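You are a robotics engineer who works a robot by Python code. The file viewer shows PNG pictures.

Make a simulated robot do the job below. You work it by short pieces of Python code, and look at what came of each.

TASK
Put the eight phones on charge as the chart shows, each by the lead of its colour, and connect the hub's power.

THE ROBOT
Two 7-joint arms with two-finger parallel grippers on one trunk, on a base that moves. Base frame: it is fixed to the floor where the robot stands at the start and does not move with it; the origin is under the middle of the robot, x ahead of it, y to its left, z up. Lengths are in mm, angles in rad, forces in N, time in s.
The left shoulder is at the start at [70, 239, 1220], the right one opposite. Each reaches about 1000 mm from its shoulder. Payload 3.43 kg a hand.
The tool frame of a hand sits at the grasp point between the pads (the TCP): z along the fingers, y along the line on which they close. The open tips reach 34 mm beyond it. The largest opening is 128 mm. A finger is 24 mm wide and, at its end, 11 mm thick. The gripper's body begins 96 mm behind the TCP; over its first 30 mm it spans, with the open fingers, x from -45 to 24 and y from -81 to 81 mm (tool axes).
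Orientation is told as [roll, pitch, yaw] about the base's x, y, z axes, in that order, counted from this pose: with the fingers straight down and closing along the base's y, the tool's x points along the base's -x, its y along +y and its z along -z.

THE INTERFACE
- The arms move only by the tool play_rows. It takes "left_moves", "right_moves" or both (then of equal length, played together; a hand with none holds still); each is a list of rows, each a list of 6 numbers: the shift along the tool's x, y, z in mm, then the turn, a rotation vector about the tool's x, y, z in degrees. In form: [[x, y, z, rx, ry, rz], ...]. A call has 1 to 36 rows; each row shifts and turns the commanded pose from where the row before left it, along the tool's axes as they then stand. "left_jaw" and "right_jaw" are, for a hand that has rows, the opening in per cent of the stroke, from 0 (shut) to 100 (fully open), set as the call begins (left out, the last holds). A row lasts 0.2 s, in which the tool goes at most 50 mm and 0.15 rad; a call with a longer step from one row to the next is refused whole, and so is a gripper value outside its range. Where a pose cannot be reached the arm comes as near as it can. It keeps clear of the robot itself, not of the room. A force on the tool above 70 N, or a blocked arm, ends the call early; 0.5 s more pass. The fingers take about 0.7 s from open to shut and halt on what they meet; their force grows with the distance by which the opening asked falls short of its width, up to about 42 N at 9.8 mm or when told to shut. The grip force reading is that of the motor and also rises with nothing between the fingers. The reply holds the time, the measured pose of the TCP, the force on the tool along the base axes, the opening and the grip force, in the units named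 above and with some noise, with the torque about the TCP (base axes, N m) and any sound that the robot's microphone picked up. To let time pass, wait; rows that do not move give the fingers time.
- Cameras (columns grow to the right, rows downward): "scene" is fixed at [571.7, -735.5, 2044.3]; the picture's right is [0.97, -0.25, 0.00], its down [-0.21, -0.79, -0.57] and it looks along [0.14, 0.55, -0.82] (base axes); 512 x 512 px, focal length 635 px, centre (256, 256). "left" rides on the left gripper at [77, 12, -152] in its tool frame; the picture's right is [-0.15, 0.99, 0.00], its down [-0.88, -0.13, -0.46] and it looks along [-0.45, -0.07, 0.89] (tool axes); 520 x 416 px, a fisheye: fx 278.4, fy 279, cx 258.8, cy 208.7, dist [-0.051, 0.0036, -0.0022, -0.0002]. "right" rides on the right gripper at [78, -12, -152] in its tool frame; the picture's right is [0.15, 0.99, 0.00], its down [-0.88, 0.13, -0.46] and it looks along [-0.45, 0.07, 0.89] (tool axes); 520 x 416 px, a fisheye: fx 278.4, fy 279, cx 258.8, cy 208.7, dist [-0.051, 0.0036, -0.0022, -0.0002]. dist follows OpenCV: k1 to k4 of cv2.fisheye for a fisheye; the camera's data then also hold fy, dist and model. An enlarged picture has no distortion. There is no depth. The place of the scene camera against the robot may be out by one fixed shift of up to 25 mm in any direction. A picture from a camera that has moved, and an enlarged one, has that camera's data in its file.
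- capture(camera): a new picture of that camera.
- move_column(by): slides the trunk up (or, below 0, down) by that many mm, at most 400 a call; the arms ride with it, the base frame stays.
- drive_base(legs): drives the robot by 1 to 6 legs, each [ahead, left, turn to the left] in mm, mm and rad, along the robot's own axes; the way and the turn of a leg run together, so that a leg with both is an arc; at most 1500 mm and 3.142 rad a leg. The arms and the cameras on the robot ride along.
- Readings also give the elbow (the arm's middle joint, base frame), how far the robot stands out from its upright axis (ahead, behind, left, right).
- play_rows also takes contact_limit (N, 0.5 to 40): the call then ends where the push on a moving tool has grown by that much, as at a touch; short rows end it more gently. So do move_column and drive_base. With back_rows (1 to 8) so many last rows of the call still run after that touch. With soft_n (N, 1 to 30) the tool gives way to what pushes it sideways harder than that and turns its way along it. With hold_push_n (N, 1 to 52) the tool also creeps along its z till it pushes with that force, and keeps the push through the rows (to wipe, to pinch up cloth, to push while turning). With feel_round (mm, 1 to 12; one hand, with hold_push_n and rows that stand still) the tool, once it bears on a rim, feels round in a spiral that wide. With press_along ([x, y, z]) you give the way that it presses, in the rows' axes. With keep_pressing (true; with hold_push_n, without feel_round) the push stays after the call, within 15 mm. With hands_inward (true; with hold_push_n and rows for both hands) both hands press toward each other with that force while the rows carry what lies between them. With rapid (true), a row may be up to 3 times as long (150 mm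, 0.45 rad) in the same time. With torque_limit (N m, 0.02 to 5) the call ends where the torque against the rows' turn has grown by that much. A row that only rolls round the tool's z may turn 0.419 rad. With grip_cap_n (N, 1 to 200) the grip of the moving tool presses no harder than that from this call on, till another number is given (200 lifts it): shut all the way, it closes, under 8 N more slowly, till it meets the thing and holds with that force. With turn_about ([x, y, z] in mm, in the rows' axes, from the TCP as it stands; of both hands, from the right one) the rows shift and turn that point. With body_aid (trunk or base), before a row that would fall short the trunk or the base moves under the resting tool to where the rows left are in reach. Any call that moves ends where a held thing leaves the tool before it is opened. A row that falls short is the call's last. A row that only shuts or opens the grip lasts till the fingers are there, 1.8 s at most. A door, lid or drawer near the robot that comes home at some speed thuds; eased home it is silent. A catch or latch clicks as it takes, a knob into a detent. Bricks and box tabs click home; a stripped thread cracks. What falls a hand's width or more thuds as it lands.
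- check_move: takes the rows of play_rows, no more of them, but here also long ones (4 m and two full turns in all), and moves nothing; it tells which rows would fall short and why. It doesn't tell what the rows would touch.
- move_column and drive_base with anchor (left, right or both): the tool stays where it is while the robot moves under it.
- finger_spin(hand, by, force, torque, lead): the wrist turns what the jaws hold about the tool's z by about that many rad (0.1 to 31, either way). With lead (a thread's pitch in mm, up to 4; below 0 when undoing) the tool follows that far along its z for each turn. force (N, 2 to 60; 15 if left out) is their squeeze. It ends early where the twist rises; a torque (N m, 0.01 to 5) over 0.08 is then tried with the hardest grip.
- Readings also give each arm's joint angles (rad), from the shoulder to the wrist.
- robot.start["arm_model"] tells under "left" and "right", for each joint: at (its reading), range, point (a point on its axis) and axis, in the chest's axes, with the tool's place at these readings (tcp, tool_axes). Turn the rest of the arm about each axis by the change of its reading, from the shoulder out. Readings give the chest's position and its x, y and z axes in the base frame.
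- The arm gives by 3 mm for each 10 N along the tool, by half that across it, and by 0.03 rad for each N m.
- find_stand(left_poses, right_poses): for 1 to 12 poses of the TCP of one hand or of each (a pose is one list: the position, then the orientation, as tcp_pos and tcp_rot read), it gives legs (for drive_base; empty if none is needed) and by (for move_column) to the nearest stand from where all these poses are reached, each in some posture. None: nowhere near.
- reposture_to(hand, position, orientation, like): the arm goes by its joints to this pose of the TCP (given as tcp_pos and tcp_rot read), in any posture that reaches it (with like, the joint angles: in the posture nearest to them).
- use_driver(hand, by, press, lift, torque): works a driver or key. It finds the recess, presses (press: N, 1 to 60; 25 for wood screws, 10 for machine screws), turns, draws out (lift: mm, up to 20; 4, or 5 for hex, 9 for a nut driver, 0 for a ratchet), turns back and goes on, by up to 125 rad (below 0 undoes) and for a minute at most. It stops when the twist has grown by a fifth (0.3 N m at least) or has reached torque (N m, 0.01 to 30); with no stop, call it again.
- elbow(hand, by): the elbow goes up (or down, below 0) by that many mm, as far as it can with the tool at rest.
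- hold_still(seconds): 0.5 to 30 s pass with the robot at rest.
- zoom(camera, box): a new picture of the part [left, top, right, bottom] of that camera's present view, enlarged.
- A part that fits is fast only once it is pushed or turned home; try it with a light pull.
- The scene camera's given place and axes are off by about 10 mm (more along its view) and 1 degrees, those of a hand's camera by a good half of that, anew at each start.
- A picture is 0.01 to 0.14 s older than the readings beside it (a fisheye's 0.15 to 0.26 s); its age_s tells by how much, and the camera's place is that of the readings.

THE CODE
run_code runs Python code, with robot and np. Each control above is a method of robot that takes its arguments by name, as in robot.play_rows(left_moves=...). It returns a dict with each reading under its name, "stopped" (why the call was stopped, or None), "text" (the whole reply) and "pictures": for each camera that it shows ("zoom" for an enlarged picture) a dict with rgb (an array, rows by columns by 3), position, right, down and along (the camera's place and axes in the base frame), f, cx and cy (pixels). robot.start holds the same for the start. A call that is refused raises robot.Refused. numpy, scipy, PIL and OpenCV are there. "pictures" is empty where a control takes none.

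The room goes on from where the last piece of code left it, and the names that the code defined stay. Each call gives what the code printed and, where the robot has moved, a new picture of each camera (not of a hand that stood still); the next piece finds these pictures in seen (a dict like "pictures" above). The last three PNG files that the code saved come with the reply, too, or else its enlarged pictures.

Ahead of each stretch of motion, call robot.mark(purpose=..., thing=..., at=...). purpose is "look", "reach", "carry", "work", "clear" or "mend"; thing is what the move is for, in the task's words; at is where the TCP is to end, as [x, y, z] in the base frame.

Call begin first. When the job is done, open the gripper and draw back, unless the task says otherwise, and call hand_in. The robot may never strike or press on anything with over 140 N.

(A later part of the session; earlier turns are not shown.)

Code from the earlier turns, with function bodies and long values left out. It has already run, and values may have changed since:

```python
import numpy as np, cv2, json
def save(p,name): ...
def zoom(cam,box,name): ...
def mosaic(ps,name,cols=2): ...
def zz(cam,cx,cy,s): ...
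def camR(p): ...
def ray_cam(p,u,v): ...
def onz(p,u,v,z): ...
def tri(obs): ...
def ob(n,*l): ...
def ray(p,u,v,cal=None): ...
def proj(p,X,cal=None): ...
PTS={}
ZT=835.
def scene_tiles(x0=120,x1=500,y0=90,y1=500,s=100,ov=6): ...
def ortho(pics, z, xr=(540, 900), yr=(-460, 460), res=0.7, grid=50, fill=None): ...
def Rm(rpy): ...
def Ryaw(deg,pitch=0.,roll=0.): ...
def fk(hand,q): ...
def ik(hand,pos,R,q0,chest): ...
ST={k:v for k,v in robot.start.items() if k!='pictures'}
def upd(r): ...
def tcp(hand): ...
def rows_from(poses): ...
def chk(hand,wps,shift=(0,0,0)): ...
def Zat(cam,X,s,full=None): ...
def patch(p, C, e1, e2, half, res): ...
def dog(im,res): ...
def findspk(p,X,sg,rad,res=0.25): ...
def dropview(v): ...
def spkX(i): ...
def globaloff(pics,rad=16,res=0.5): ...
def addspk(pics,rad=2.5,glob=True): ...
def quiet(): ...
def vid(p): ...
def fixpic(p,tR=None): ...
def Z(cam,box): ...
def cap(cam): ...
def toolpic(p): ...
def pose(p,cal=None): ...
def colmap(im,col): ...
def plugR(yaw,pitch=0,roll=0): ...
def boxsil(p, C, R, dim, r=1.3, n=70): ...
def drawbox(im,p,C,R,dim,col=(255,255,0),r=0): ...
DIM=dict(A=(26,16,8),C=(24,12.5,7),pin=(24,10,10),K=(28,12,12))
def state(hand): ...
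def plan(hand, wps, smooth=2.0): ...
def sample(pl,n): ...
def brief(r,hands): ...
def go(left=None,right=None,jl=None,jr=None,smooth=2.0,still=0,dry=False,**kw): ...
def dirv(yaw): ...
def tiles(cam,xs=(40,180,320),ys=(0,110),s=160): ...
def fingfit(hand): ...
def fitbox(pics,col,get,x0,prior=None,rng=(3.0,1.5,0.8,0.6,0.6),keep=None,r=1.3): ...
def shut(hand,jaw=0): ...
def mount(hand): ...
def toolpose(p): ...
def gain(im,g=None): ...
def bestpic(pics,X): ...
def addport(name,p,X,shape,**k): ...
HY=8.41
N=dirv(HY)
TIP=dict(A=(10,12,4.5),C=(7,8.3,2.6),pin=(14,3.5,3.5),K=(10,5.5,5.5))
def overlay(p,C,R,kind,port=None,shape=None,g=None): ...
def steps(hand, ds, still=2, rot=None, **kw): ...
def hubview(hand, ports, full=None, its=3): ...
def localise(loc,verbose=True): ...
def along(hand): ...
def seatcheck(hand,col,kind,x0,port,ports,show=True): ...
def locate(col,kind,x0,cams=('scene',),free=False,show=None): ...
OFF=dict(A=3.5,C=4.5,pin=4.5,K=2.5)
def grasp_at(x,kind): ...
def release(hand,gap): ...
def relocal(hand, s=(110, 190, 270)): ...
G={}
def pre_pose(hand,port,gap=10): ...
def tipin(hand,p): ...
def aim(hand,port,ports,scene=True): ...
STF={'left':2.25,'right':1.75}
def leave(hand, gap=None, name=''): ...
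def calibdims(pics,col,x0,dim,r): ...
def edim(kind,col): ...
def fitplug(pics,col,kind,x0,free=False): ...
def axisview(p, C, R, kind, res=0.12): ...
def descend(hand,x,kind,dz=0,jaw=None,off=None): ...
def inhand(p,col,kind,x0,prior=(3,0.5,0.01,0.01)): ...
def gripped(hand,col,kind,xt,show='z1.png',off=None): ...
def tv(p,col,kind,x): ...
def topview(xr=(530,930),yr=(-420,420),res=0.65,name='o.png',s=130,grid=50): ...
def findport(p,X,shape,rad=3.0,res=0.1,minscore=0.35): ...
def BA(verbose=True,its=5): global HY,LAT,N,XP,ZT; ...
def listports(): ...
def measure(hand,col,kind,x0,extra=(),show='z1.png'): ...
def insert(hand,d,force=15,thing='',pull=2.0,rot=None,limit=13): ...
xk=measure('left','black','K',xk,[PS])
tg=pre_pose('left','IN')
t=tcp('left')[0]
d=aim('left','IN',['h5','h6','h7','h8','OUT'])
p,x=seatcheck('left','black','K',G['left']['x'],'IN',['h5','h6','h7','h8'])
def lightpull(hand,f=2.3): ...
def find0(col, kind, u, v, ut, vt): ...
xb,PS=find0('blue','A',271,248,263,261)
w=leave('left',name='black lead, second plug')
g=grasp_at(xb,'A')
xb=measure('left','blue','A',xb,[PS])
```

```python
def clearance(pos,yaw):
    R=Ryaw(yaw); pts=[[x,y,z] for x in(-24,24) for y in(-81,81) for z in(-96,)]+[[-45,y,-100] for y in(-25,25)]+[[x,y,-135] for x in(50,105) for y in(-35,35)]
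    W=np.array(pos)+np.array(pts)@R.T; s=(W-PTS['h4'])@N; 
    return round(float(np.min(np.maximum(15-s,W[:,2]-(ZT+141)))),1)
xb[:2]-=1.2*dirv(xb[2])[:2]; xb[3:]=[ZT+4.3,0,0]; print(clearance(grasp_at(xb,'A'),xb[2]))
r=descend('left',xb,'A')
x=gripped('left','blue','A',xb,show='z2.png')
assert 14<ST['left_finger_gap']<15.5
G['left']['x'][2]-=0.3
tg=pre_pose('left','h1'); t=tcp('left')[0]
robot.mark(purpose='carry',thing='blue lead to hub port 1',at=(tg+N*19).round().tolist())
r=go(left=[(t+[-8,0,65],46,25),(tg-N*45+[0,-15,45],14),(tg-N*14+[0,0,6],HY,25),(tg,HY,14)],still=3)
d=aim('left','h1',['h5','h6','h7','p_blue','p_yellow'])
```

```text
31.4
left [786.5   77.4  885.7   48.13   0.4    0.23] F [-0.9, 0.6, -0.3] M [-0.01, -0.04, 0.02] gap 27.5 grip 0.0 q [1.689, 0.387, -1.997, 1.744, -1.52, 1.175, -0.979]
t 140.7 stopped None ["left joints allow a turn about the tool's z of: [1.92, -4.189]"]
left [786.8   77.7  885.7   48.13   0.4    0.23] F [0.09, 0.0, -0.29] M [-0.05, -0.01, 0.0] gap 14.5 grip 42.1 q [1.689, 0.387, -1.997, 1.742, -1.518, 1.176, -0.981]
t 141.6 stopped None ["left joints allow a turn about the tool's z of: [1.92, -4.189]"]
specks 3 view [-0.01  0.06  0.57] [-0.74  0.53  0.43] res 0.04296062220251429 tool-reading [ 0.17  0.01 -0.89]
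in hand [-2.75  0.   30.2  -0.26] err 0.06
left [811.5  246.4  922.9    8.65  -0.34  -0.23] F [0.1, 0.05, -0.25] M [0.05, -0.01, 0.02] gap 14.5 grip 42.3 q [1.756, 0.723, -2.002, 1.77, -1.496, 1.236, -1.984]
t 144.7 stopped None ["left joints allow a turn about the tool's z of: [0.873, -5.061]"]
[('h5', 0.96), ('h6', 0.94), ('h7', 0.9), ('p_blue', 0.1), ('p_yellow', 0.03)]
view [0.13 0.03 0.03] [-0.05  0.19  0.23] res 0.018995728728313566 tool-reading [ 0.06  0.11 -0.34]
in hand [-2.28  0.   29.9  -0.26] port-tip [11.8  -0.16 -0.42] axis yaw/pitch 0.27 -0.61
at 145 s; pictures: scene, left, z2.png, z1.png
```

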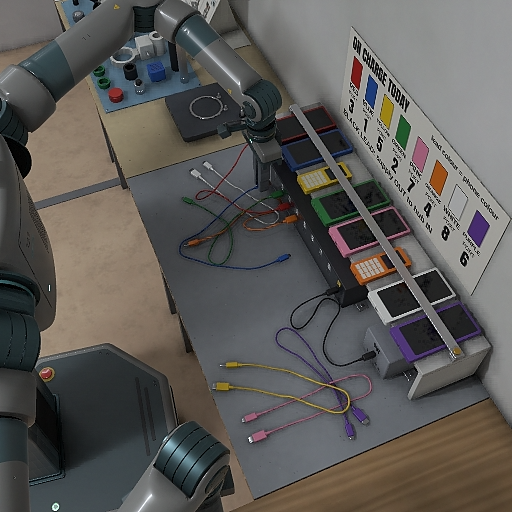

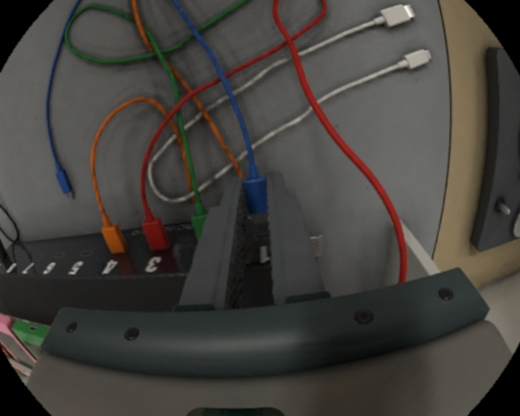

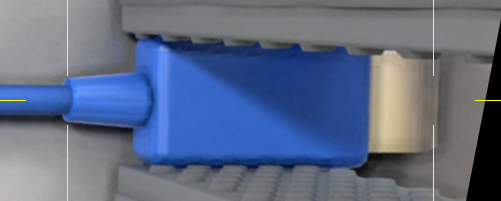

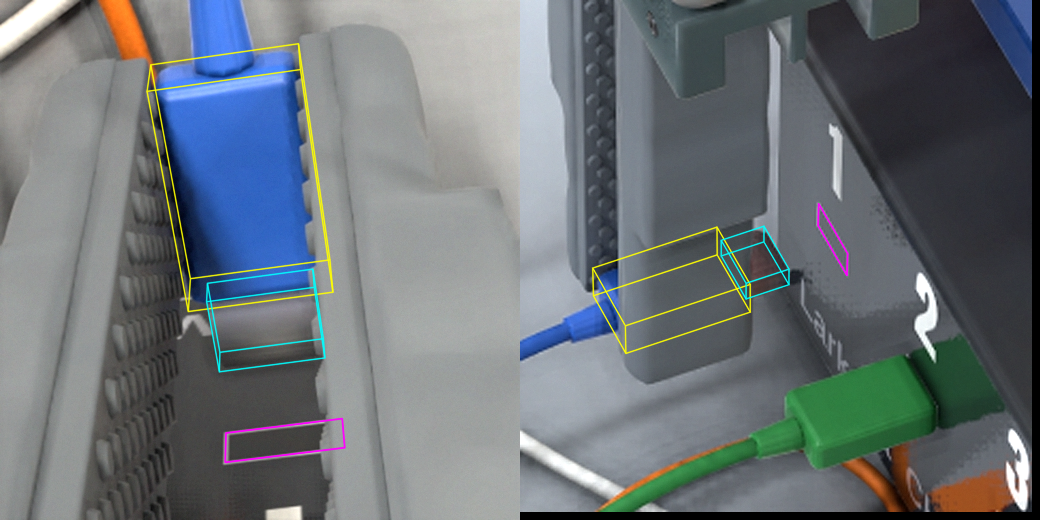

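```python
d[2]=-0.2
ok=insert('left',d,thing='blue lead into hub port 1')
p,x=seatcheck('left','blue','A',G['left']['x'],'h1',['h5','h6','h7']); save(gain(p['rgb'])[150:470,100:420],'z1.png')
xs,PS=find0('blue','C',284,258,272,263)
T=topview(yr=(0,400),xr=(540,880),res=0.5,s=110)
```

```text
left [827.2  248.8  922.9    8.77   0.17  -0.23] F [-7.8, -0.3, 0.8] M [-0.01, 0.25, 0.03] gap 14.5 grip 42.0 q [1.742, 0.702, -1.99, 1.698, -1.471, 1.248, -2.037]
t 146.6 stopped None ["left joints allow a turn about the tool's z of: [0.873, -5.061]"]
moved 15.88 0.06 0.00 F(n,l,z) -7.8 0.9 0.8
left [833.5  249.2  922.5    8.77   0.97   0.06] F [-16.88, -0.6, 2.49] M [0.01, 0.53, 0.0] gap 14.5 grip 41.9 q [1.733, 0.686, -1.984, 1.655, -1.45, 1.262, -2.068]
t 147.9 stopped None ["left joints allow a turn about the tool's z of: [0.873, -5.236]", 'heard: snap']
moved 6.29 -0.53 -0.40 F(n,l,z) -16.8 1.9 2.5
travel 22.17 of 20.80
left [831.8  249.5  923.2    8.88  -0.23  -0.06] F [-0.89, 1.26, 1.28] M [0.09, -0.04, 0.0] gap 14.5 grip 41.8 q [1.74, 0.698, -1.988, 1.693, -1.482, 1.248, -2.035]
t 149.0 stopped None ["left joints allow a turn about the tool's z of: [0.873, -5.061]"]
moved -1.64 0.55 0.70 F(n,l,z) -0.7 1.4 1.3
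left [831.5  249.5  923.     8.77  -0.69  -0.  ] F [5.03, 2.33, 1.41] M [0.07, -0.18, -0.01] gap 14.5 grip 42.2 q [1.742, 0.702, -1.988, 1.702, -1.491, 1.244, -2.026]
t 149.7 stopped None ["left joints allow a turn about the tool's z of: [0.873, -5.061]"]
moved -0.30 0.04 -0.20 F(n,l,z) 5.3 1.6 1.4
view [-0.06  0.17  0.17] [-0.26  0.9  -0.42] res 0.02260477696881935 tool-reading [ 0.35 -0.22 -0.65]
in hand [-2.19  0.   29.9  -0.26] port - body front 0.19 -0.02 -0.23
blue C [813.74  48.97  13.09 854.2   -0.01  -0.04] z-rest 0.20 err 0.06
blue C [813.74  48.96  13.02 854.2   -0.    -0.07] z-rest 0.20 err 0.07
at 150 s; pictures: scene, left, z1.png, o.png
```

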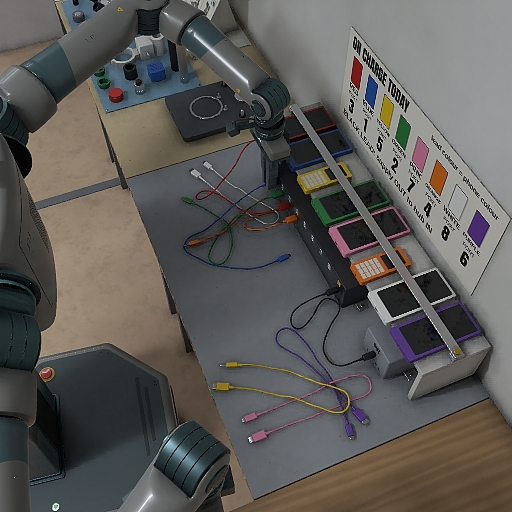

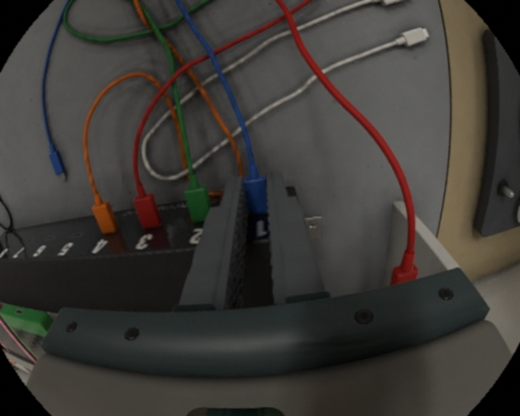

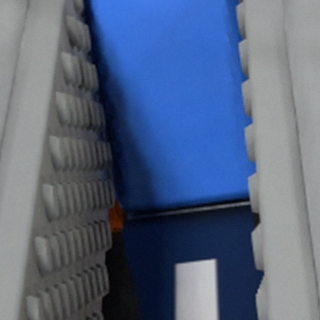

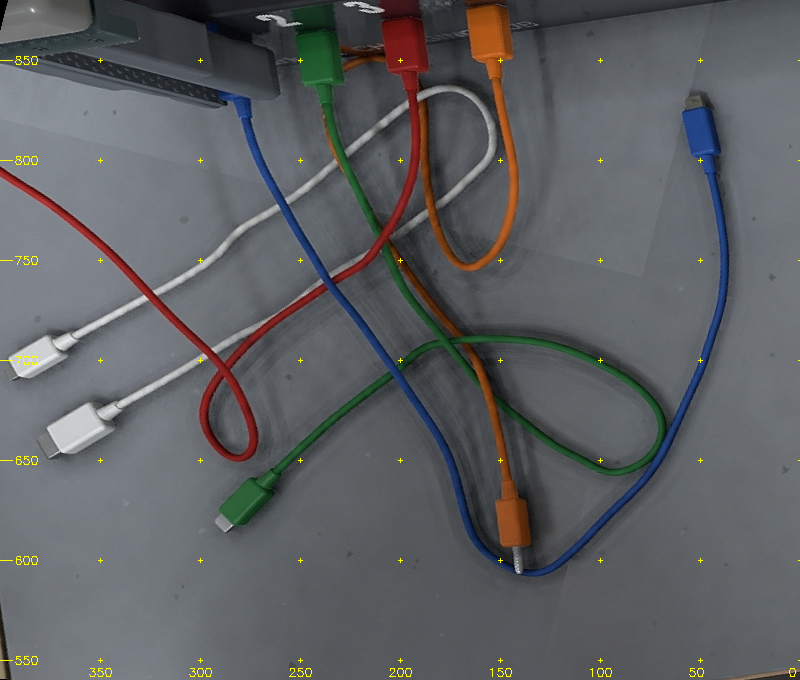

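```python
r=steps('left',[(2.7,0,0)]*3+[(0,0,0)]+[(-2.4,0,0)]*2,still=2)
p,x=seatcheck('left','blue','A',G['left']['x'],'h1',['h5','h6','h7']); save(gain(p['rgb'])[150:470,100:420],'z2.png')
def lightpull(hand,f=1.8):
    F=np.array(ST[hand+'_mean force'])@N; b=(f-F)/STF[hand]
    r=steps(hand,[(-b/3,0,0)]*3,still=2); F=np.array(r[hand+'_mean force'])@N
    if F<0.5: r=steps(hand,[(-(2.0-F)/5,0,0)],still=2)
    return r
```

```text
left [831.9  249.5  923.3    8.59   0.     0.29] F [-5.05, 1.66, 2.63] M [0.1, 0.08, 0.0] gap 14.5 grip 41.6 q [1.737, 0.695, -1.983, 1.684, -1.477, 1.255, -2.042]
t 151.4 stopped None ["left joints allow a turn about the tool's z of: [0.873, -5.061]"]
moved 0.40 -0.06 0.30 F(n,l,z) -4.8 2.4 2.6
view [ 0.03  0.01 -0.08] [-0.16 -0.47 -1.21] res 0.04126739197657514 tool-reading [ 0.32 -0.31 -0.44]
in hand [-2.13  0.   29.9  -0.26] port - body front 0.28 0.06 -0.54
at 151 s; pictures: scene, z2.png
```

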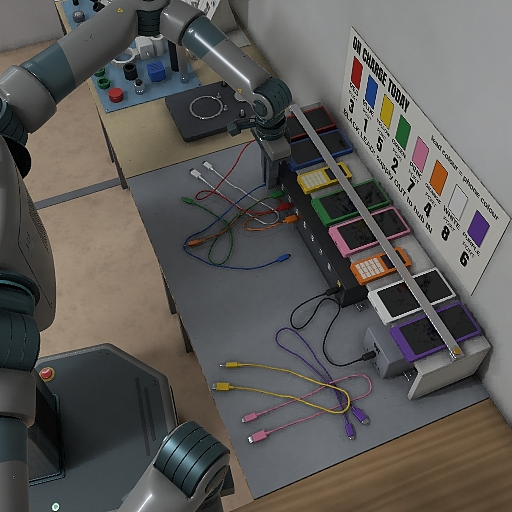

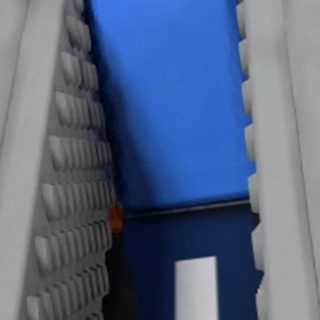

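```python
def leave(hand,gap=None,name=''):
    t=tcp(hand)[0]; robot.mark(purpose='clear',thing=name,at=(t-N*20+[0,0,55]).round().tolist())
    F=np.array(ST.get(hand+'_mean force',ST[hand+'_force']))@N; b=float(np.clip(F/3,-2.5,1.0))
    R=tcp(hand)[1]; row=[float(v) for v in R.T@(N*b)]+[0,0,0]
    r=upd(robot.play_rows(**{hand+'_moves':[row,[0]*6],hand+'_jaw':(gap or DIM[G[hand]['kind']][1]+12)/1.28})); print('gap',r[hand+'_finger_gap'])
    if r[hand+'_finger_gap']<DIM[G[hand]['kind']][1]+4: r=upd(robot.play_rows(**{hand+'_moves':[[0]*6]*2})); print('gap',r[hand+'_finger_gap'])
    return [(t-N*18+[0,0,48],HY,25)]
w=leave('left',name='blue lead, hub plug'); g=grasp_at(xs,'C')
robot.mark(purpose='reach',thing='blue lead, phone plug',at=g.round().tolist())
r=go(left=w+[(g+[-10,25,75],xs[2]),(g+[0,0,45],xs[2])],jl=24,still=3)
def measure(hand,col,kind,x0,extra=(),show='z1.png'):
    relocal(hand); X=[x0[0],x0[1],ZT+4]; pics=[Zat(hand,X,75)]+list(extra)
    x,e,bx=fitplug(pics,col,kind,x0,False); x,e,bx=fitplug(pics,col,kind,x,False); x,e,bx=fitplug(pics,col,kind,x,True); print(x,'z-rest %.2f'%(x[3]-0.2-ZT-DIM[kind][2]/2),'err %.2f'%e)
    if show:
        im=overlay(pics[0],*bx[:2],kind); t=tcp(hand)[0]; g=grasp_at(x,kind); R=plugR(x[2]); gap=ST[hand+'_finger_gap']
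        for s in(-1,1): drawbox(im,pics[0],np.array([g[0],g[1],ZT+2])+R[:,1]*s*(gap/2+5.5),R,(24,11,0),(0,255,0))
        av=[axisview(q,*bx[:2],kind) for q in pics]; av=np.vstack(av)[:520]; mosaic([im[40:442],av],show,2)
    return x
xs=measure('left','blue','C',xs,[PS])
```

```text
gap 27.8
left [807.7   48.6  931.    12.83   0.34   0.11] F [0.09, -0.13, -0.14] M [0.04, 0.0, 0.02] gap 23.6 grip 0.0 q [1.738, 0.326, -1.943, 1.653, -1.428, 1.243, -1.642]
t 154.9 stopped None ["left joints allow a turn about the tool's z of: [1.222, -4.887]"]
specks 3 view [-0.05  0.21  0.26] [-0.62  0.27 -0.55] res 0.024965158581292002 tool-reading [ 0.67 -0.1  -0.41]
[813.72  48.82  12.92 854.45  -0.37   1.89] z-rest 0.25 err 0.06
at 155 s; pictures: scene, left, z1.png
```

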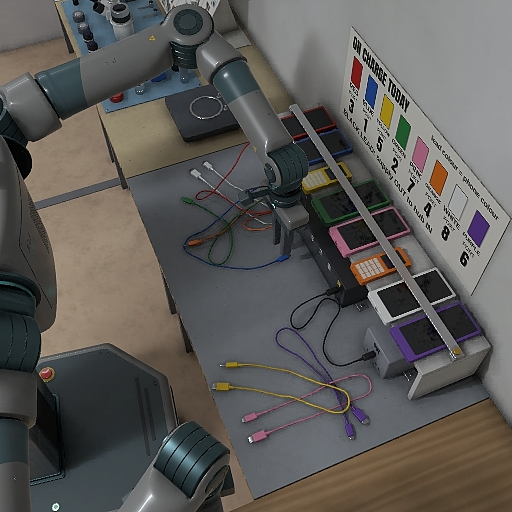

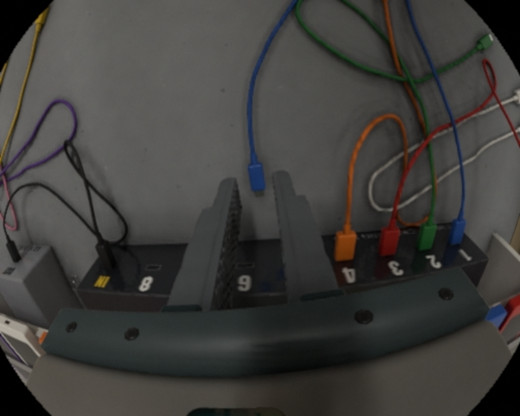

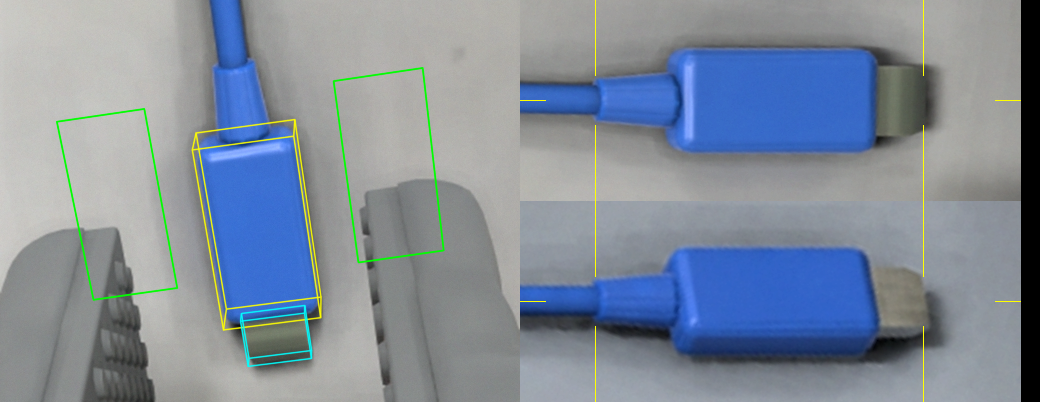

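```python
xs[3:]=[ZT+3.5+0.4,0,0]; OFF['C']=5.0
r=descend('left',xs,'C')
x=gripped('left','blue','C',xs,show='z2.png')
assert 10.5<ST['left_finger_gap']<12
tg=pre_pose('left','p_blue'); t=tcp('left')[0]
robot.mark(purpose='carry',thing='blue lead to the blue phone',at=(tg+N*16).round().tolist())
r=go(left=[(t+[-10,0,60],12,25),([765,190,1110],HY),(tg-N*30+[0,0,25],HY,30),(tg,HY,16)],still=3)
d=aim('left','p_blue',['p_yellow','p_green','p_pink','h5','h6'])
```

```text
left [807.8   48.6  886.3   12.89   0.06  -0.06] F [0.2, 0.3, -0.6] M [0.03, 0.01, 0.0] gap 23.6 grip 0.0 q [1.672, 0.312, -1.97, 1.635, -1.496, 1.194, -1.628]
t 156.4 stopped None ["left joints allow a turn about the tool's z of: [1.222, -4.887]"]
left [808.1   48.8  886.3   12.89   0.06   0.06] F [0.05, -0.3, -0.04] M [0.01, -0.01, 0.04] gap 11.4 grip 42.0 q [1.672, 0.312, -1.97, 1.632, -1.496, 1.196, -1.63]
t 157.3 stopped None ["left joints allow a turn about the tool's z of: [1.222, -4.887]"]
specks 4 view [-0.7   0.41  0.39] [-1.07 -0.45 -1.41] res 0.04135025289339467 tool-reading [ 1.17 -0.88 -0.24]
in hand [-5.12  0.   31.86  0.03] err 0.02
left [ 831.9   229.6  1012.9     8.65   -0.23   -0.  ] F [0.05, 0.08, -0.61] M [0.01, 0.0, -0.01] gap 11.4 grip 42.3 q [1.866, 0.677, -1.923, 1.698, -1.365, 1.379, -2.03]
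t 161.0 stopped None ["left joints allow a turn about the tool's z of: [0.873, -5.236]"]
[('p_yellow', 0.98), ('p_green', 0.95), ('p_pink', 0.99), ('h5', 0.9), ('h6', 0.88)]
view [-0.49 -0.01  0.19] [-0.35 -0.83 -0.02] res 0.04131468018623252 tool-reading [ 0.3  -0.73 -0.32]
in hand [-5.08  0.   31.86  0.03] port-tip [9.82 0.4  1.21] axis yaw/pitch 0.15 -0.22
at 161 s; pictures: scene, left, z2.png, z1.png
```

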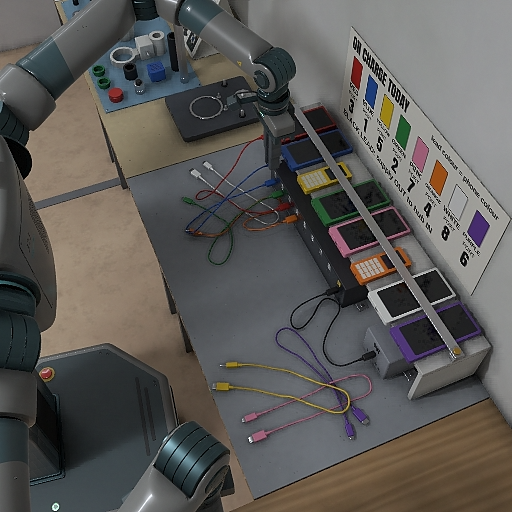

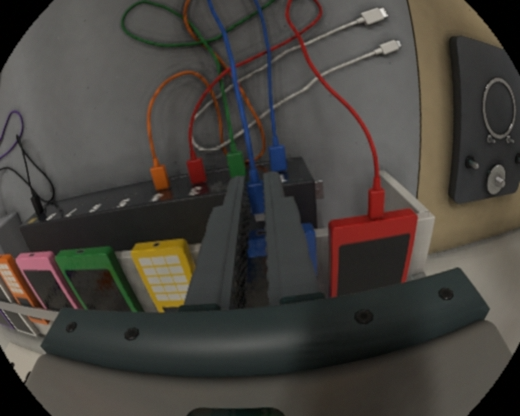

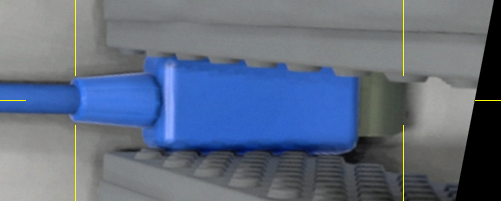

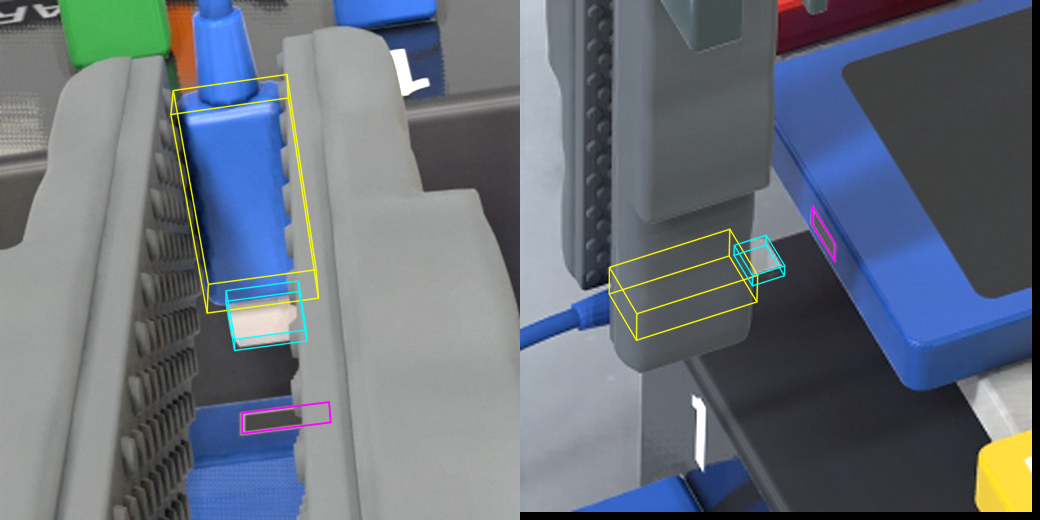

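```python
d[2]=0.8
ok=insert('left',d,force=14,thing='blue lead into the blue phone',pull=1.8)
p,x=seatcheck('left','blue','C',G['left']['x'],'p_blue',['p_yellow','p_green','p_pink','h5','h6']); save(gain(p['rgb'])[150:470,100:420],'z1.png')
T=topview(yr=(-420,400),xr=(540,920),res=0.55,s=120)
```

```text
left [ 843.9   231.4  1014.4     8.54    0.29    0.06] F [-6.9, -0.4, -0.1] M [-0.02, 0.25, 0.0] gap 11.4 grip 42.2 q [1.854, 0.658, -1.916, 1.634, -1.353, 1.395, -2.075]
t 162.9 stopped None ["left joints allow a turn about the tool's z of: [0.873, -5.236]"]
moved 12.13 0.01 1.50 F(n,l,z) -6.9 0.6 -0.1
left [ 849.3   231.7  1014.5     8.48    0.8     0.06] F [-12.64, -1.71, 0.54] M [-0.05, 0.42, -0.01] gap 11.4 grip 42.2 q [1.847, 0.649, -1.913, 1.604, -1.342, 1.401, -2.096]
t 164.1 stopped None ["left joints allow a turn about the tool's z of: [0.873, -5.236]", 'heard: snap']
moved 5.39 -0.50 0.10 F(n,l,z) -12.8 0.2 0.5
travel 17.52 of 16.22
left [ 849.    231.   1013.7     8.65   -0.34   -0.  ] F [0.53, 0.8, 0.18] M [0.01, -0.09, 0.02] gap 11.4 grip 42.4 q [1.854, 0.66, -1.915, 1.637, -1.363, 1.389, -2.07]
t 165.4 stopped None ["left joints allow a turn about the tool's z of: [0.873, -5.236]"]
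moved -0.40 -0.65 -0.80 F(n,l,z) 0.6 0.7 0.2
view [ 0.62  0.2  -0.13] [ 1.24 -0.55  0.47] res 0.0356928828344536 tool-reading [-0.19  0.45 -0.26]
in hand [-5.06  0.   31.86  0.03] port - body front -0.61 0.24 0.35
at 165 s; pictures: scene, left, z1.png, o.png
```

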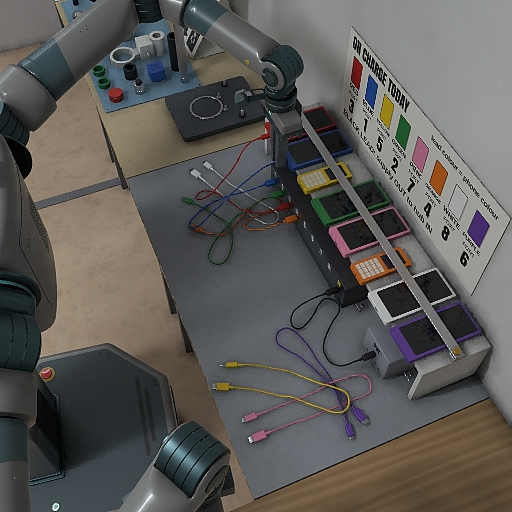

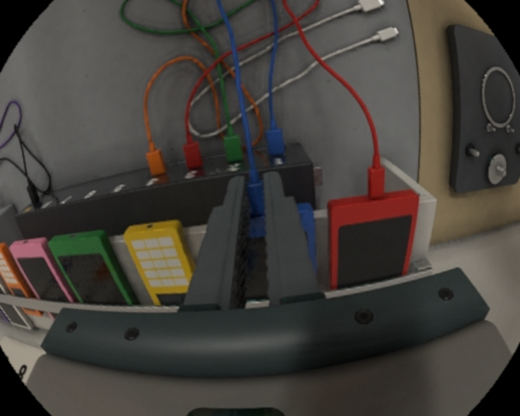

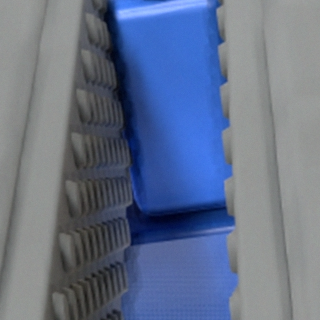

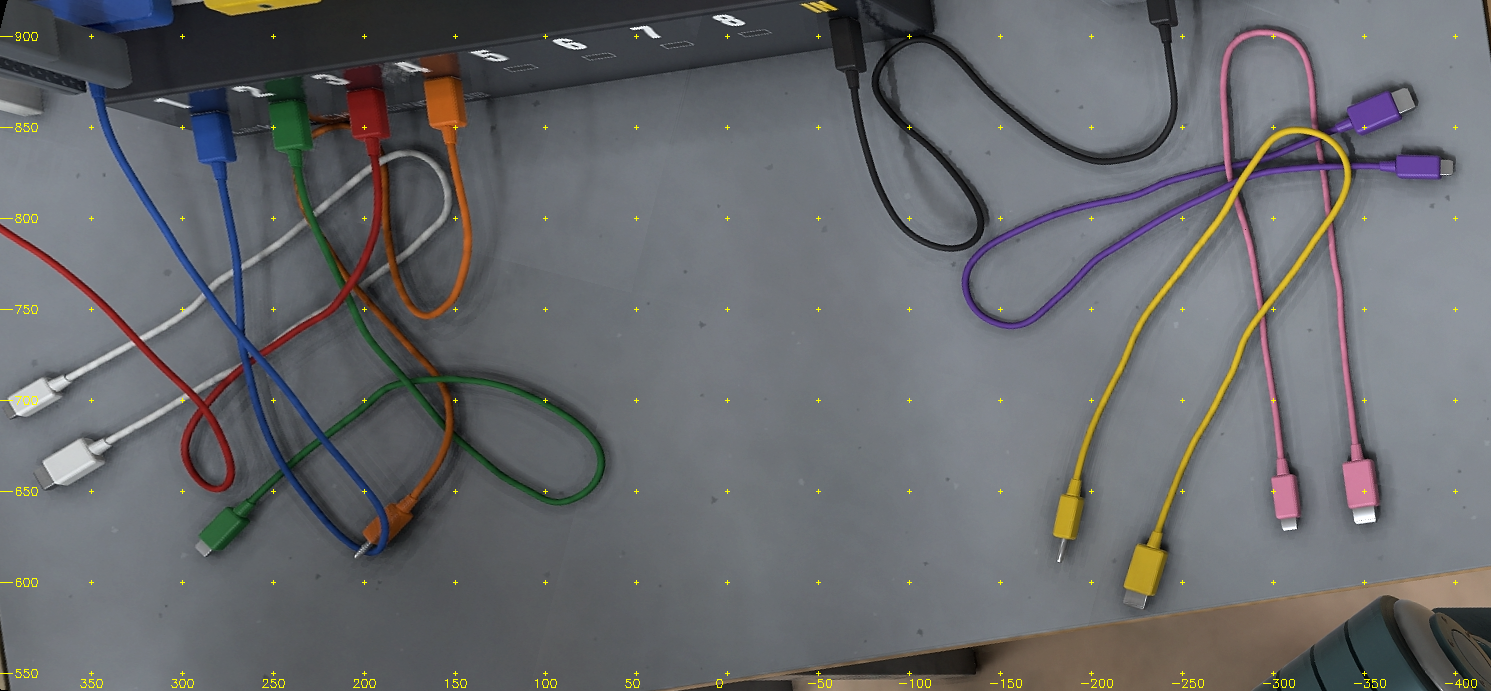

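```python
r=steps('left',[(-0.4,0,0)],still=1)
xy=locate('yellow','A',[606,-229,166]); xy=locate('yellow','A',xy); PS=Zat('scene',[xy[0],xy[1],855],50)
w=leave('left',name='blue lead, phone plug'); g=grasp_at(xy,'A')
robot.mark(purpose='reach',thing='yellow lead, hub plug',at=g.round().tolist())
r=go(left=w+[(w[0][0]-N*50+[0,-40,5],HY+15),(g+[10,15,80],xy[2]-12),(g+[0,0,45],xy[2])],jl=30,still=3)
xy=measure('left','yellow','A',xy,[PS])
```

```text
left [ 848.9   231.   1013.7     8.65   -0.34   -0.  ] F [3.3, 0.7, -0.8] M [0.04, -0.12, -0.03] gap 11.4 grip 42.0 q [1.854, 0.661, -1.915, 1.639, -1.365, 1.388, -2.068]
t 165.9 stopped None ["left joints allow a turn about the tool's z of: [0.873, -5.236]"]
moved -0.10 0.01 0.00 F(n,l,z) 3.4 0.2 -0.8
yellow A [ 606.61 -230.44  162.73  854.7     0.13   -0.  ] z-rest 0.20 err 0.03
yellow A [ 606.61 -230.44  162.6   854.7     0.11   -0.  ] z-rest 0.20 err 0.03
gap 24.3
left [ 607.7  -231.6   933.6   162.55   -0.29    0.23] F [-0.35, -0.04, 0.11] M [0.02, 0.01, -0.01] gap 30.2 grip 0.1 q [1.897, -0.339, -1.984, 1.621, -1.243, 1.051, 1.503]
t 172.3 stopped None ["left joints allow a turn about the tool's z of: [4.538, -1.222]"]
specks 10 view [ 0.01 -0.2   0.8 ] [ 0.02 -0.47  0.21] res 0.047812370734199305 tool-reading [ 0.54 -0.35 -1.25]
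[ 606.69 -230.34  162.93  854.35    0.27    3.08] z-rest -0.35 err 0.07
at 172 s; pictures: scene, left, z1.png
```

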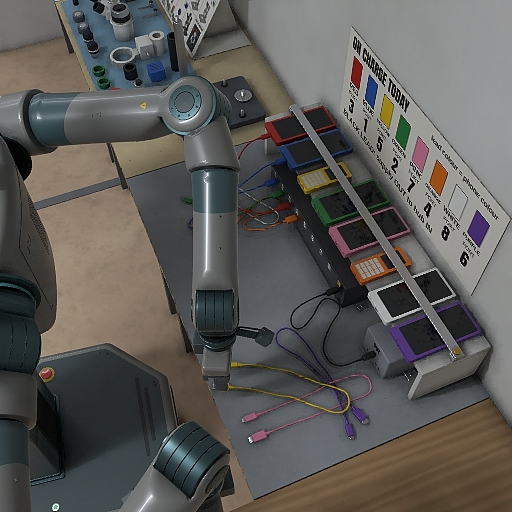

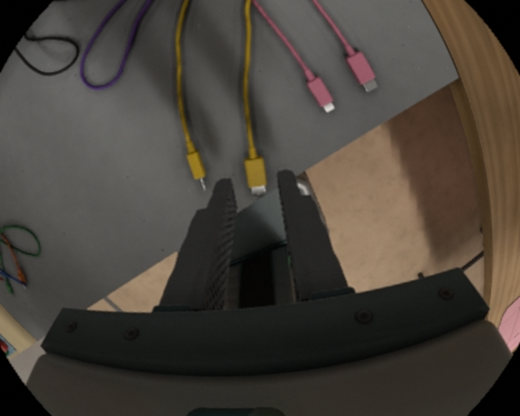

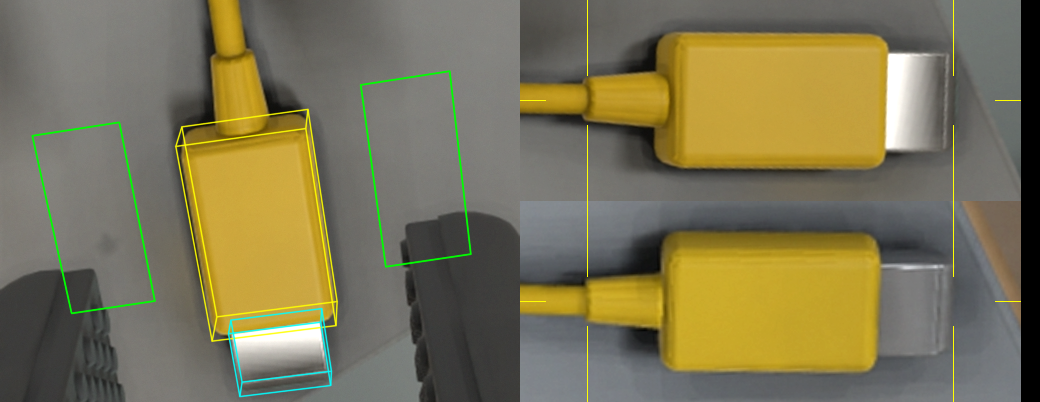

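```python
xy[3:]=[ZT+4.4,0,0]; OFF['A']=4.0
r=descend('left',xy,'A')
x=gripped('left','yellow','A',xy,show='z2.png')
assert 14<ST['left_finger_gap']<15.5
tg=pre_pose('left','h5'); t=tcp('left')[0]
robot.mark(purpose='carry',thing='yellow lead to hub port 5',at=(tg+N*19).round().tolist())
r=go(left=[(t+[4,6,50],156,25),([680,10,965],70),(tg-N*45+[0,-4,18],16),(tg,HY,18)],still=3)
d=aim('left','h5',['h6','h7','h8','p_green','p_pink'])
```

```text
left [ 611.2  -231.7   885.    162.89    0.06    0.06] F [0.4, 0.4, 0.6] M [-0.01, -0.01, 0.02] gap 30.2 grip 0.1 q [1.733, -0.326, -1.977, 1.599, -1.417, 1.108, 1.562]
t 173.8 stopped None ["left joints allow a turn about the tool's z of: [4.538, -1.396]"]
left [ 611.4  -231.5   884.8   162.89    0.06    0.06] F [-0.01, 0.0, -0.22] M [-0.04, -0.01, 0.01] gap 14.7 grip 41.7 q [1.733, -0.326, -1.977, 1.597, -1.415, 1.11, 1.56]
t 174.7 stopped None ["left joints allow a turn about the tool's z of: [4.538, -1.396]"]
specks 6 view [-0.52  0.73 -0.12] [-0.98 -0.91 -1.82] res 0.04019842008848684 tool-reading [-0.22  0.75  0.36]
in hand [-4.72  0.   30.46  0.07] err 0.05
left [835.2   80.9  924.     8.48  -0.17   0.06] F [0.24, 0.08, -0.56] M [0.01, 0.0, 0.0] gap 14.7 grip 42.2 q [1.684, 0.38, -1.888, 1.592, -1.475, 1.293, -1.812]
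t 180.2 stopped None ["left joints allow a turn about the tool's z of: [1.047, -5.061]"]
[('h6', 0.19), ('h7', 0.97), ('h8', 0.97), ('p_green', 0.05), ('p_pink', 0.05)]
view [-0.33  0.13 -0.17] [-0.39 -1.   -0.15] res 0.008686178910281228 tool-reading [ 0.51 -0.56 -0.2 ]
in hand [-4.86  0.   30.46  0.07] port-tip [ 9.88 -0.24 -0.93] axis yaw/pitch 0.04 -0.15
at 180 s; pictures: scene, left, z2.png, z1.png
```

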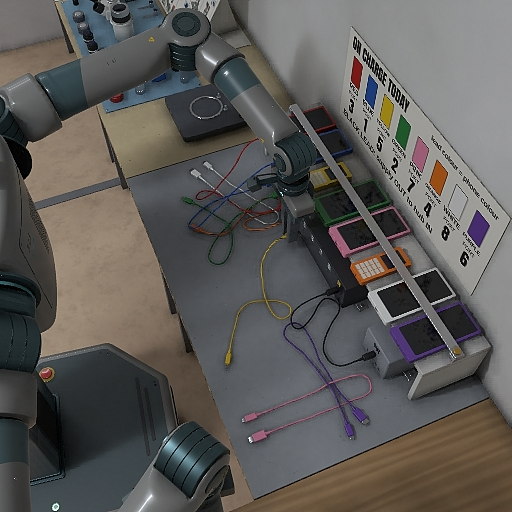

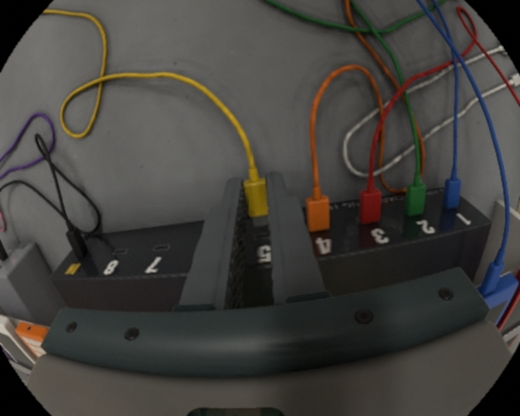

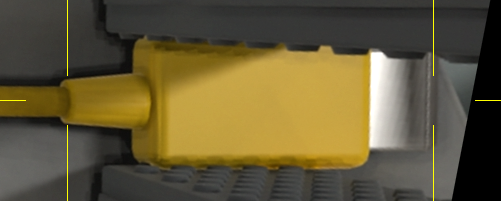

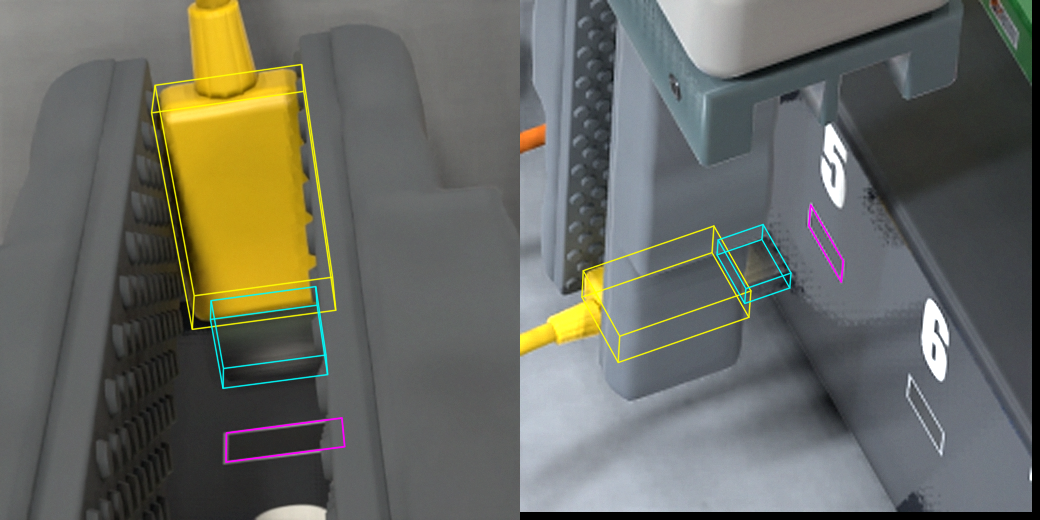

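```python
d=np.array([10.4,-0.1,-0.9]); TIP['A']=(8.6,12,4.5)
ok=insert('left',d,force=17,thing='yellow lead into hub port 5',pull=2.0)
p,x=seatcheck('left','yellow','A',G['left']['x'],'h5',['h7','h8']); save(gain(p['rgb'])[150:470,100:420],'z1.png')
T=topview(yr=(-430,130),xr=(570,930),res=0.55,s=120)
```

```text
left [851.1   83.7  922.5    8.37   0.52   0.23] F [-6.5, -0.9, -2.1] M [-0.06, 0.28, -0.04] gap 14.6 grip 41.7 q [1.672, 0.367, -1.881, 1.522, -1.454, 1.306, -1.871]
t 182.2 stopped None ["left joints allow a turn about the tool's z of: [1.047, -5.061]"]
moved 16.14 0.43 -1.50 F(n,l,z) -6.6 0.1 -2.1
left [856.3   83.5  923.2    8.37   1.15   0.17] F [-16.89, -1.32, -0.53] M [-0.02, 0.53, 0.02] gap 14.6 grip 42.1 q [1.663, 0.356, -1.876, 1.478, -1.438, 1.318, -1.906]
t 183.4 stopped None ["left joints allow a turn about the tool's z of: [1.047, -5.061]", 'heard: snap']
moved 5.11 -0.96 0.70 F(n,l,z) -16.9 1.2 -0.5
travel 21.25 of 19.00
left [855.3   83.6  923.1    8.48   0.     0.17] F [-0.15, -0.66, -2.67] M [0.0, 0.04, -0.07] gap 14.6 grip 42.6 q [1.677, 0.363, -1.894, 1.517, -1.457, 1.293, -1.871]
t 184.5 stopped None ["left joints allow a turn about the tool's z of: [1.047, -5.061]"]
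moved -0.97 0.25 -0.10 F(n,l,z) -0.2 -0.6 -2.7
left [855.1   83.6  923.     8.42  -0.4    0.17] F [4.5, -0.04, -3.2] M [0.0, -0.1, -0.02] gap 14.6 grip 42.0 q [1.677, 0.365, -1.894, 1.524, -1.464, 1.29, -1.866]
t 185.2 stopped None ["left joints allow a turn about the tool's z of: [1.047, -5.061]"]
moved -0.20 0.03 -0.10 F(n,l,z) 4.4 -0.7 -3.2
view [-0.12 -0.05  0.07] [ 0.15 -0.03  0.22] res 0.018357441483104253 tool-reading [ 0.1  -0.44 -0.6 ]
in hand [-4.69  0.   30.46  0.07] port - body front -0.76 -0.17 0.42
at 185 s; pictures: scene, left, z1.png, o.png
```

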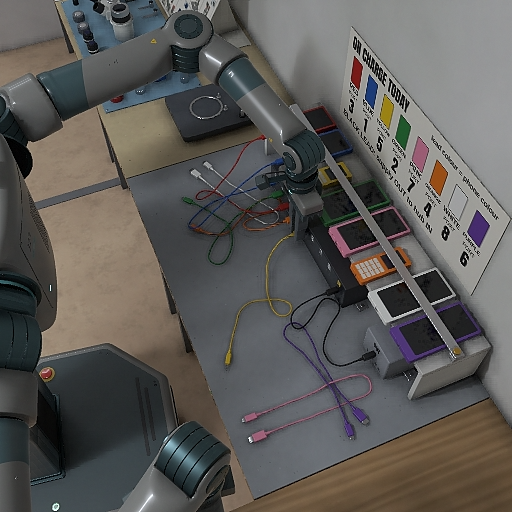

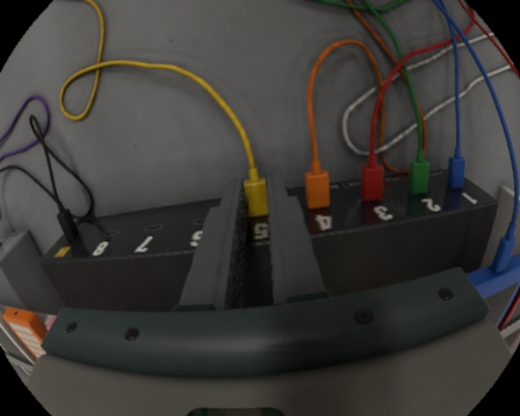

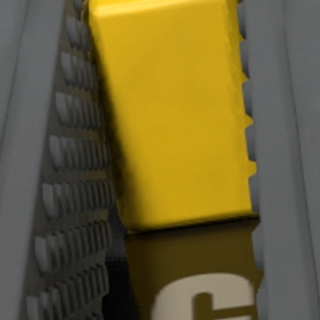

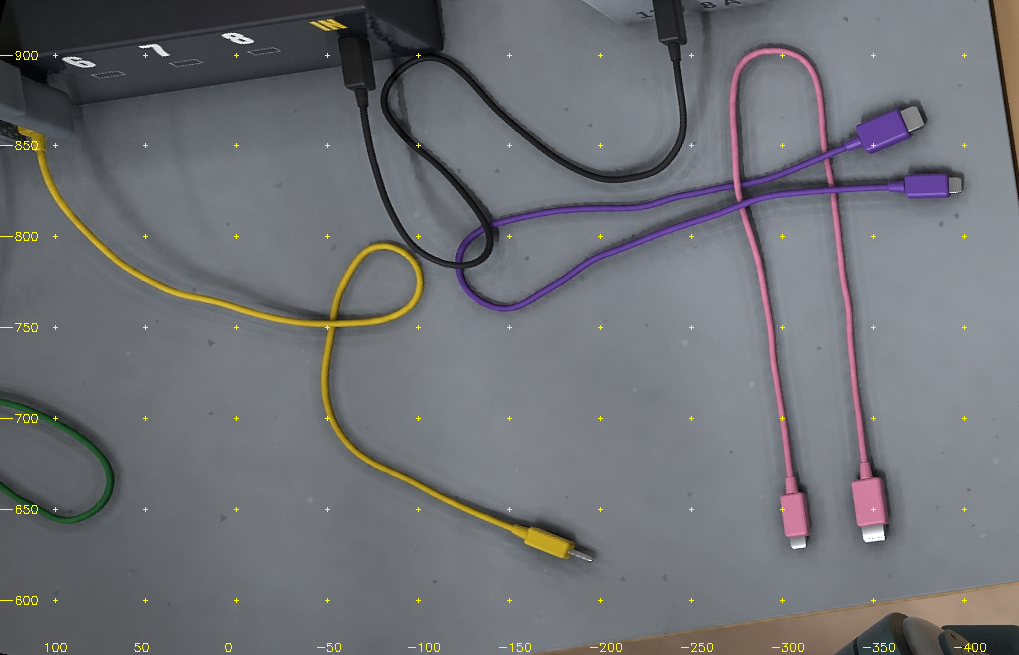

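```python
xp=locate('purple','A',[857,-355,-68]); xp=locate('purple','A',xp); PS=Zat('scene',[xp[0],xp[1],855],50)
g=grasp_at(xp,'A'); print('clearance',clearance(g,xp[2]))
w=leave('left',name='yellow lead, hub plug')
robot.mark(purpose='reach',thing='purple lead, hub plug',at=g.round().tolist())
PARKL=([690,330,1100],60)
r=go(left=w+[(w[0][0]-N*60+[0,15,90],HY+10),PARKL],right=[(g+[-30,-10,100],xp[2]+6),(g+[0,0,45],xp[2])],jr=28,still=3)
xp=measure('right','purple','A',xp,[PS])
```

```text
purple A [ 857.45 -355.88  -67.29  854.7     0.08    0.02] z-rest 0.20 err 0.05
purple A [ 857.45 -355.93  -67.25  854.7     0.08    0.03] z-rest 0.20 err 0.05
clearance 11.2
gap 28.6
left [ 688.8   330.4  1100.     60.05    0.11   -0.06] F [0.05, 0.31, -0.1] M [0.01, 0.01, -0.02] gap 28.6 grip 0.1 q [2.114, 1.058, -1.906, 2.108, -1.278, 1.562, -1.089]
right [ 855.8  -352.4   932.4   -67.27    0.17   -0.23] F [0.17, -0.09, -0.04] M [0.04, 0.01, -0.01] gap 27.9 grip 0.0 q [1.848, 0.784, -2.161, 1.55, -1.353, 1.189, -1.3]
t 190.9 stopped None ["left joints allow a turn about the tool's z of: [1.92, -4.189]", "right joints allow a turn about the tool's z of: [4.363, -1.571]"]
specks 12 view [ 1.   -1.04  0.18] [-0.5   1.36  0.18] res 0.14664504677693913 tool-reading [ 1.16  1.34 -0.61]
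[ 857.38 -356.15  -66.84  855.24    0.95   -2.32] z-rest 0.53 err 0.08
at 191 s; pictures: scene, right, left, z1.png
```

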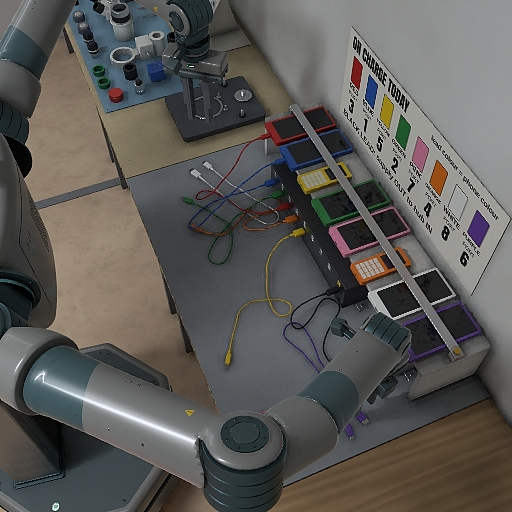

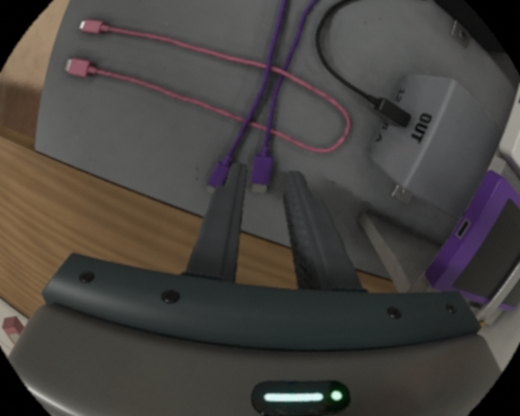

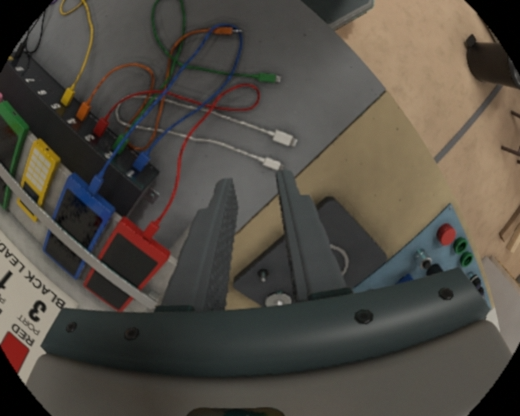

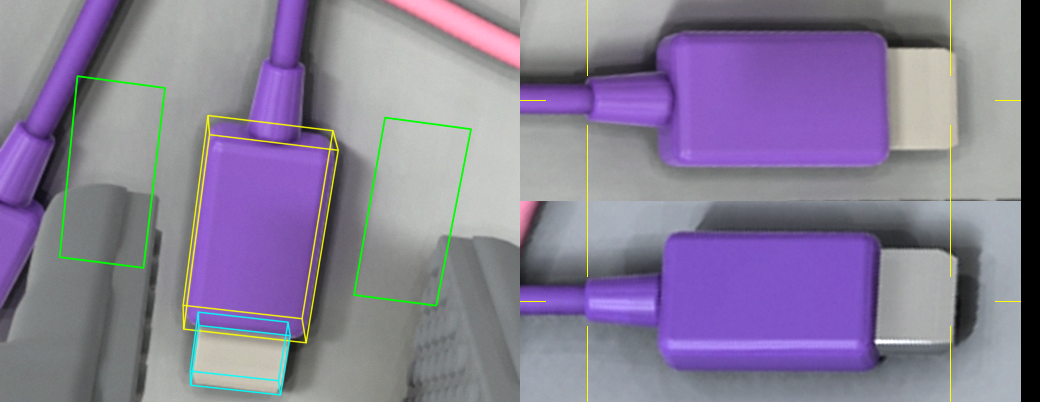

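```python
xp[4]=1.3
r=descend('right',xp,'A',jaw=24.5)
x=gripped('right','purple','A',xp,show='z2.png')
assert 14<ST['right_finger_gap']<15.5
TIP['A']=(9.3,12,4.5)
tg=pre_pose('right','h6'); t=tcp('right')[0]
robot.mark(purpose='carry',thing='purple lead to hub port 6',at=(tg+N*19).round().tolist())
r=go(right=[(t+[-12,4,60],-62,25),([790,-200,1000],-25,40),([785,0,985],4,36),(tg-N*25+[0,0,18],HY,30),(tg,HY,16)],still=3)
d=aim('right','h6',['h7','h8','p_green','p_pink','p_yellow'],scene=False)
```

```text
right [ 856.5  -352.3   885.    -66.81   -0.11    0.17] F [-0.4, 0.9, 0.2] M [0.0, 0.0, 0.01] gap 24.8 grip 0.0 q [1.77, 0.777, -2.166, 1.538, -1.405, 1.121, -1.293]
t 192.2 stopped None ["right joints allow a turn about the tool's z of: [4.363, -1.571]"]
right [ 854.1  -353.8   883.6   -66.81   -0.11    0.17] F [-0.07, 0.19, 0.17] M [0.0, -0.01, 0.01] gap 14.7 grip 41.7 q [1.77, 0.777, -2.166, 1.536, -1.403, 1.121, -1.295]
t 193.3 stopped None ["right joints allow a turn about the tool's z of: [4.363, -1.571]"]
specks 7 view [ 0.41  0.75 -0.97] [-0.25  1.27 -1.52] res 0.1556097257247515 tool-reading [1.08 0.23 1.59]
in hand [-3.77 -0.   30.15  1.37] err 0.13
right [843.6   40.5  926.9    8.48   0.     0.11] F [0.01, 0.04, 0.03] M [0.0, 0.0, 0.0] gap 14.7 grip 41.9 q [1.71, 0.103, -1.941, 1.375, -1.358, 1.248, -2.079]
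t 197.8 stopped None ["right joints allow a turn about the tool's z of: [5.411, -0.873]"]
[('h7', 0.96), ('h8', 0.97), ('p_green', 0.32), ('p_pink', 0.1), ('p_yellow', 0.08)]
view [-0.32 -0.15  0.07] [ 0.34 -0.61 -0.09] res 0.024517262572574694 tool-reading [ 0.26 -0.24 -0.4 ]
in hand [-3.89 -0.   30.15  1.37] port-tip [ 8.57 -1.39 -3.28] axis yaw/pitch 0.02 1.47
at 198 s; pictures: scene, right, z2.png, z1.png
```

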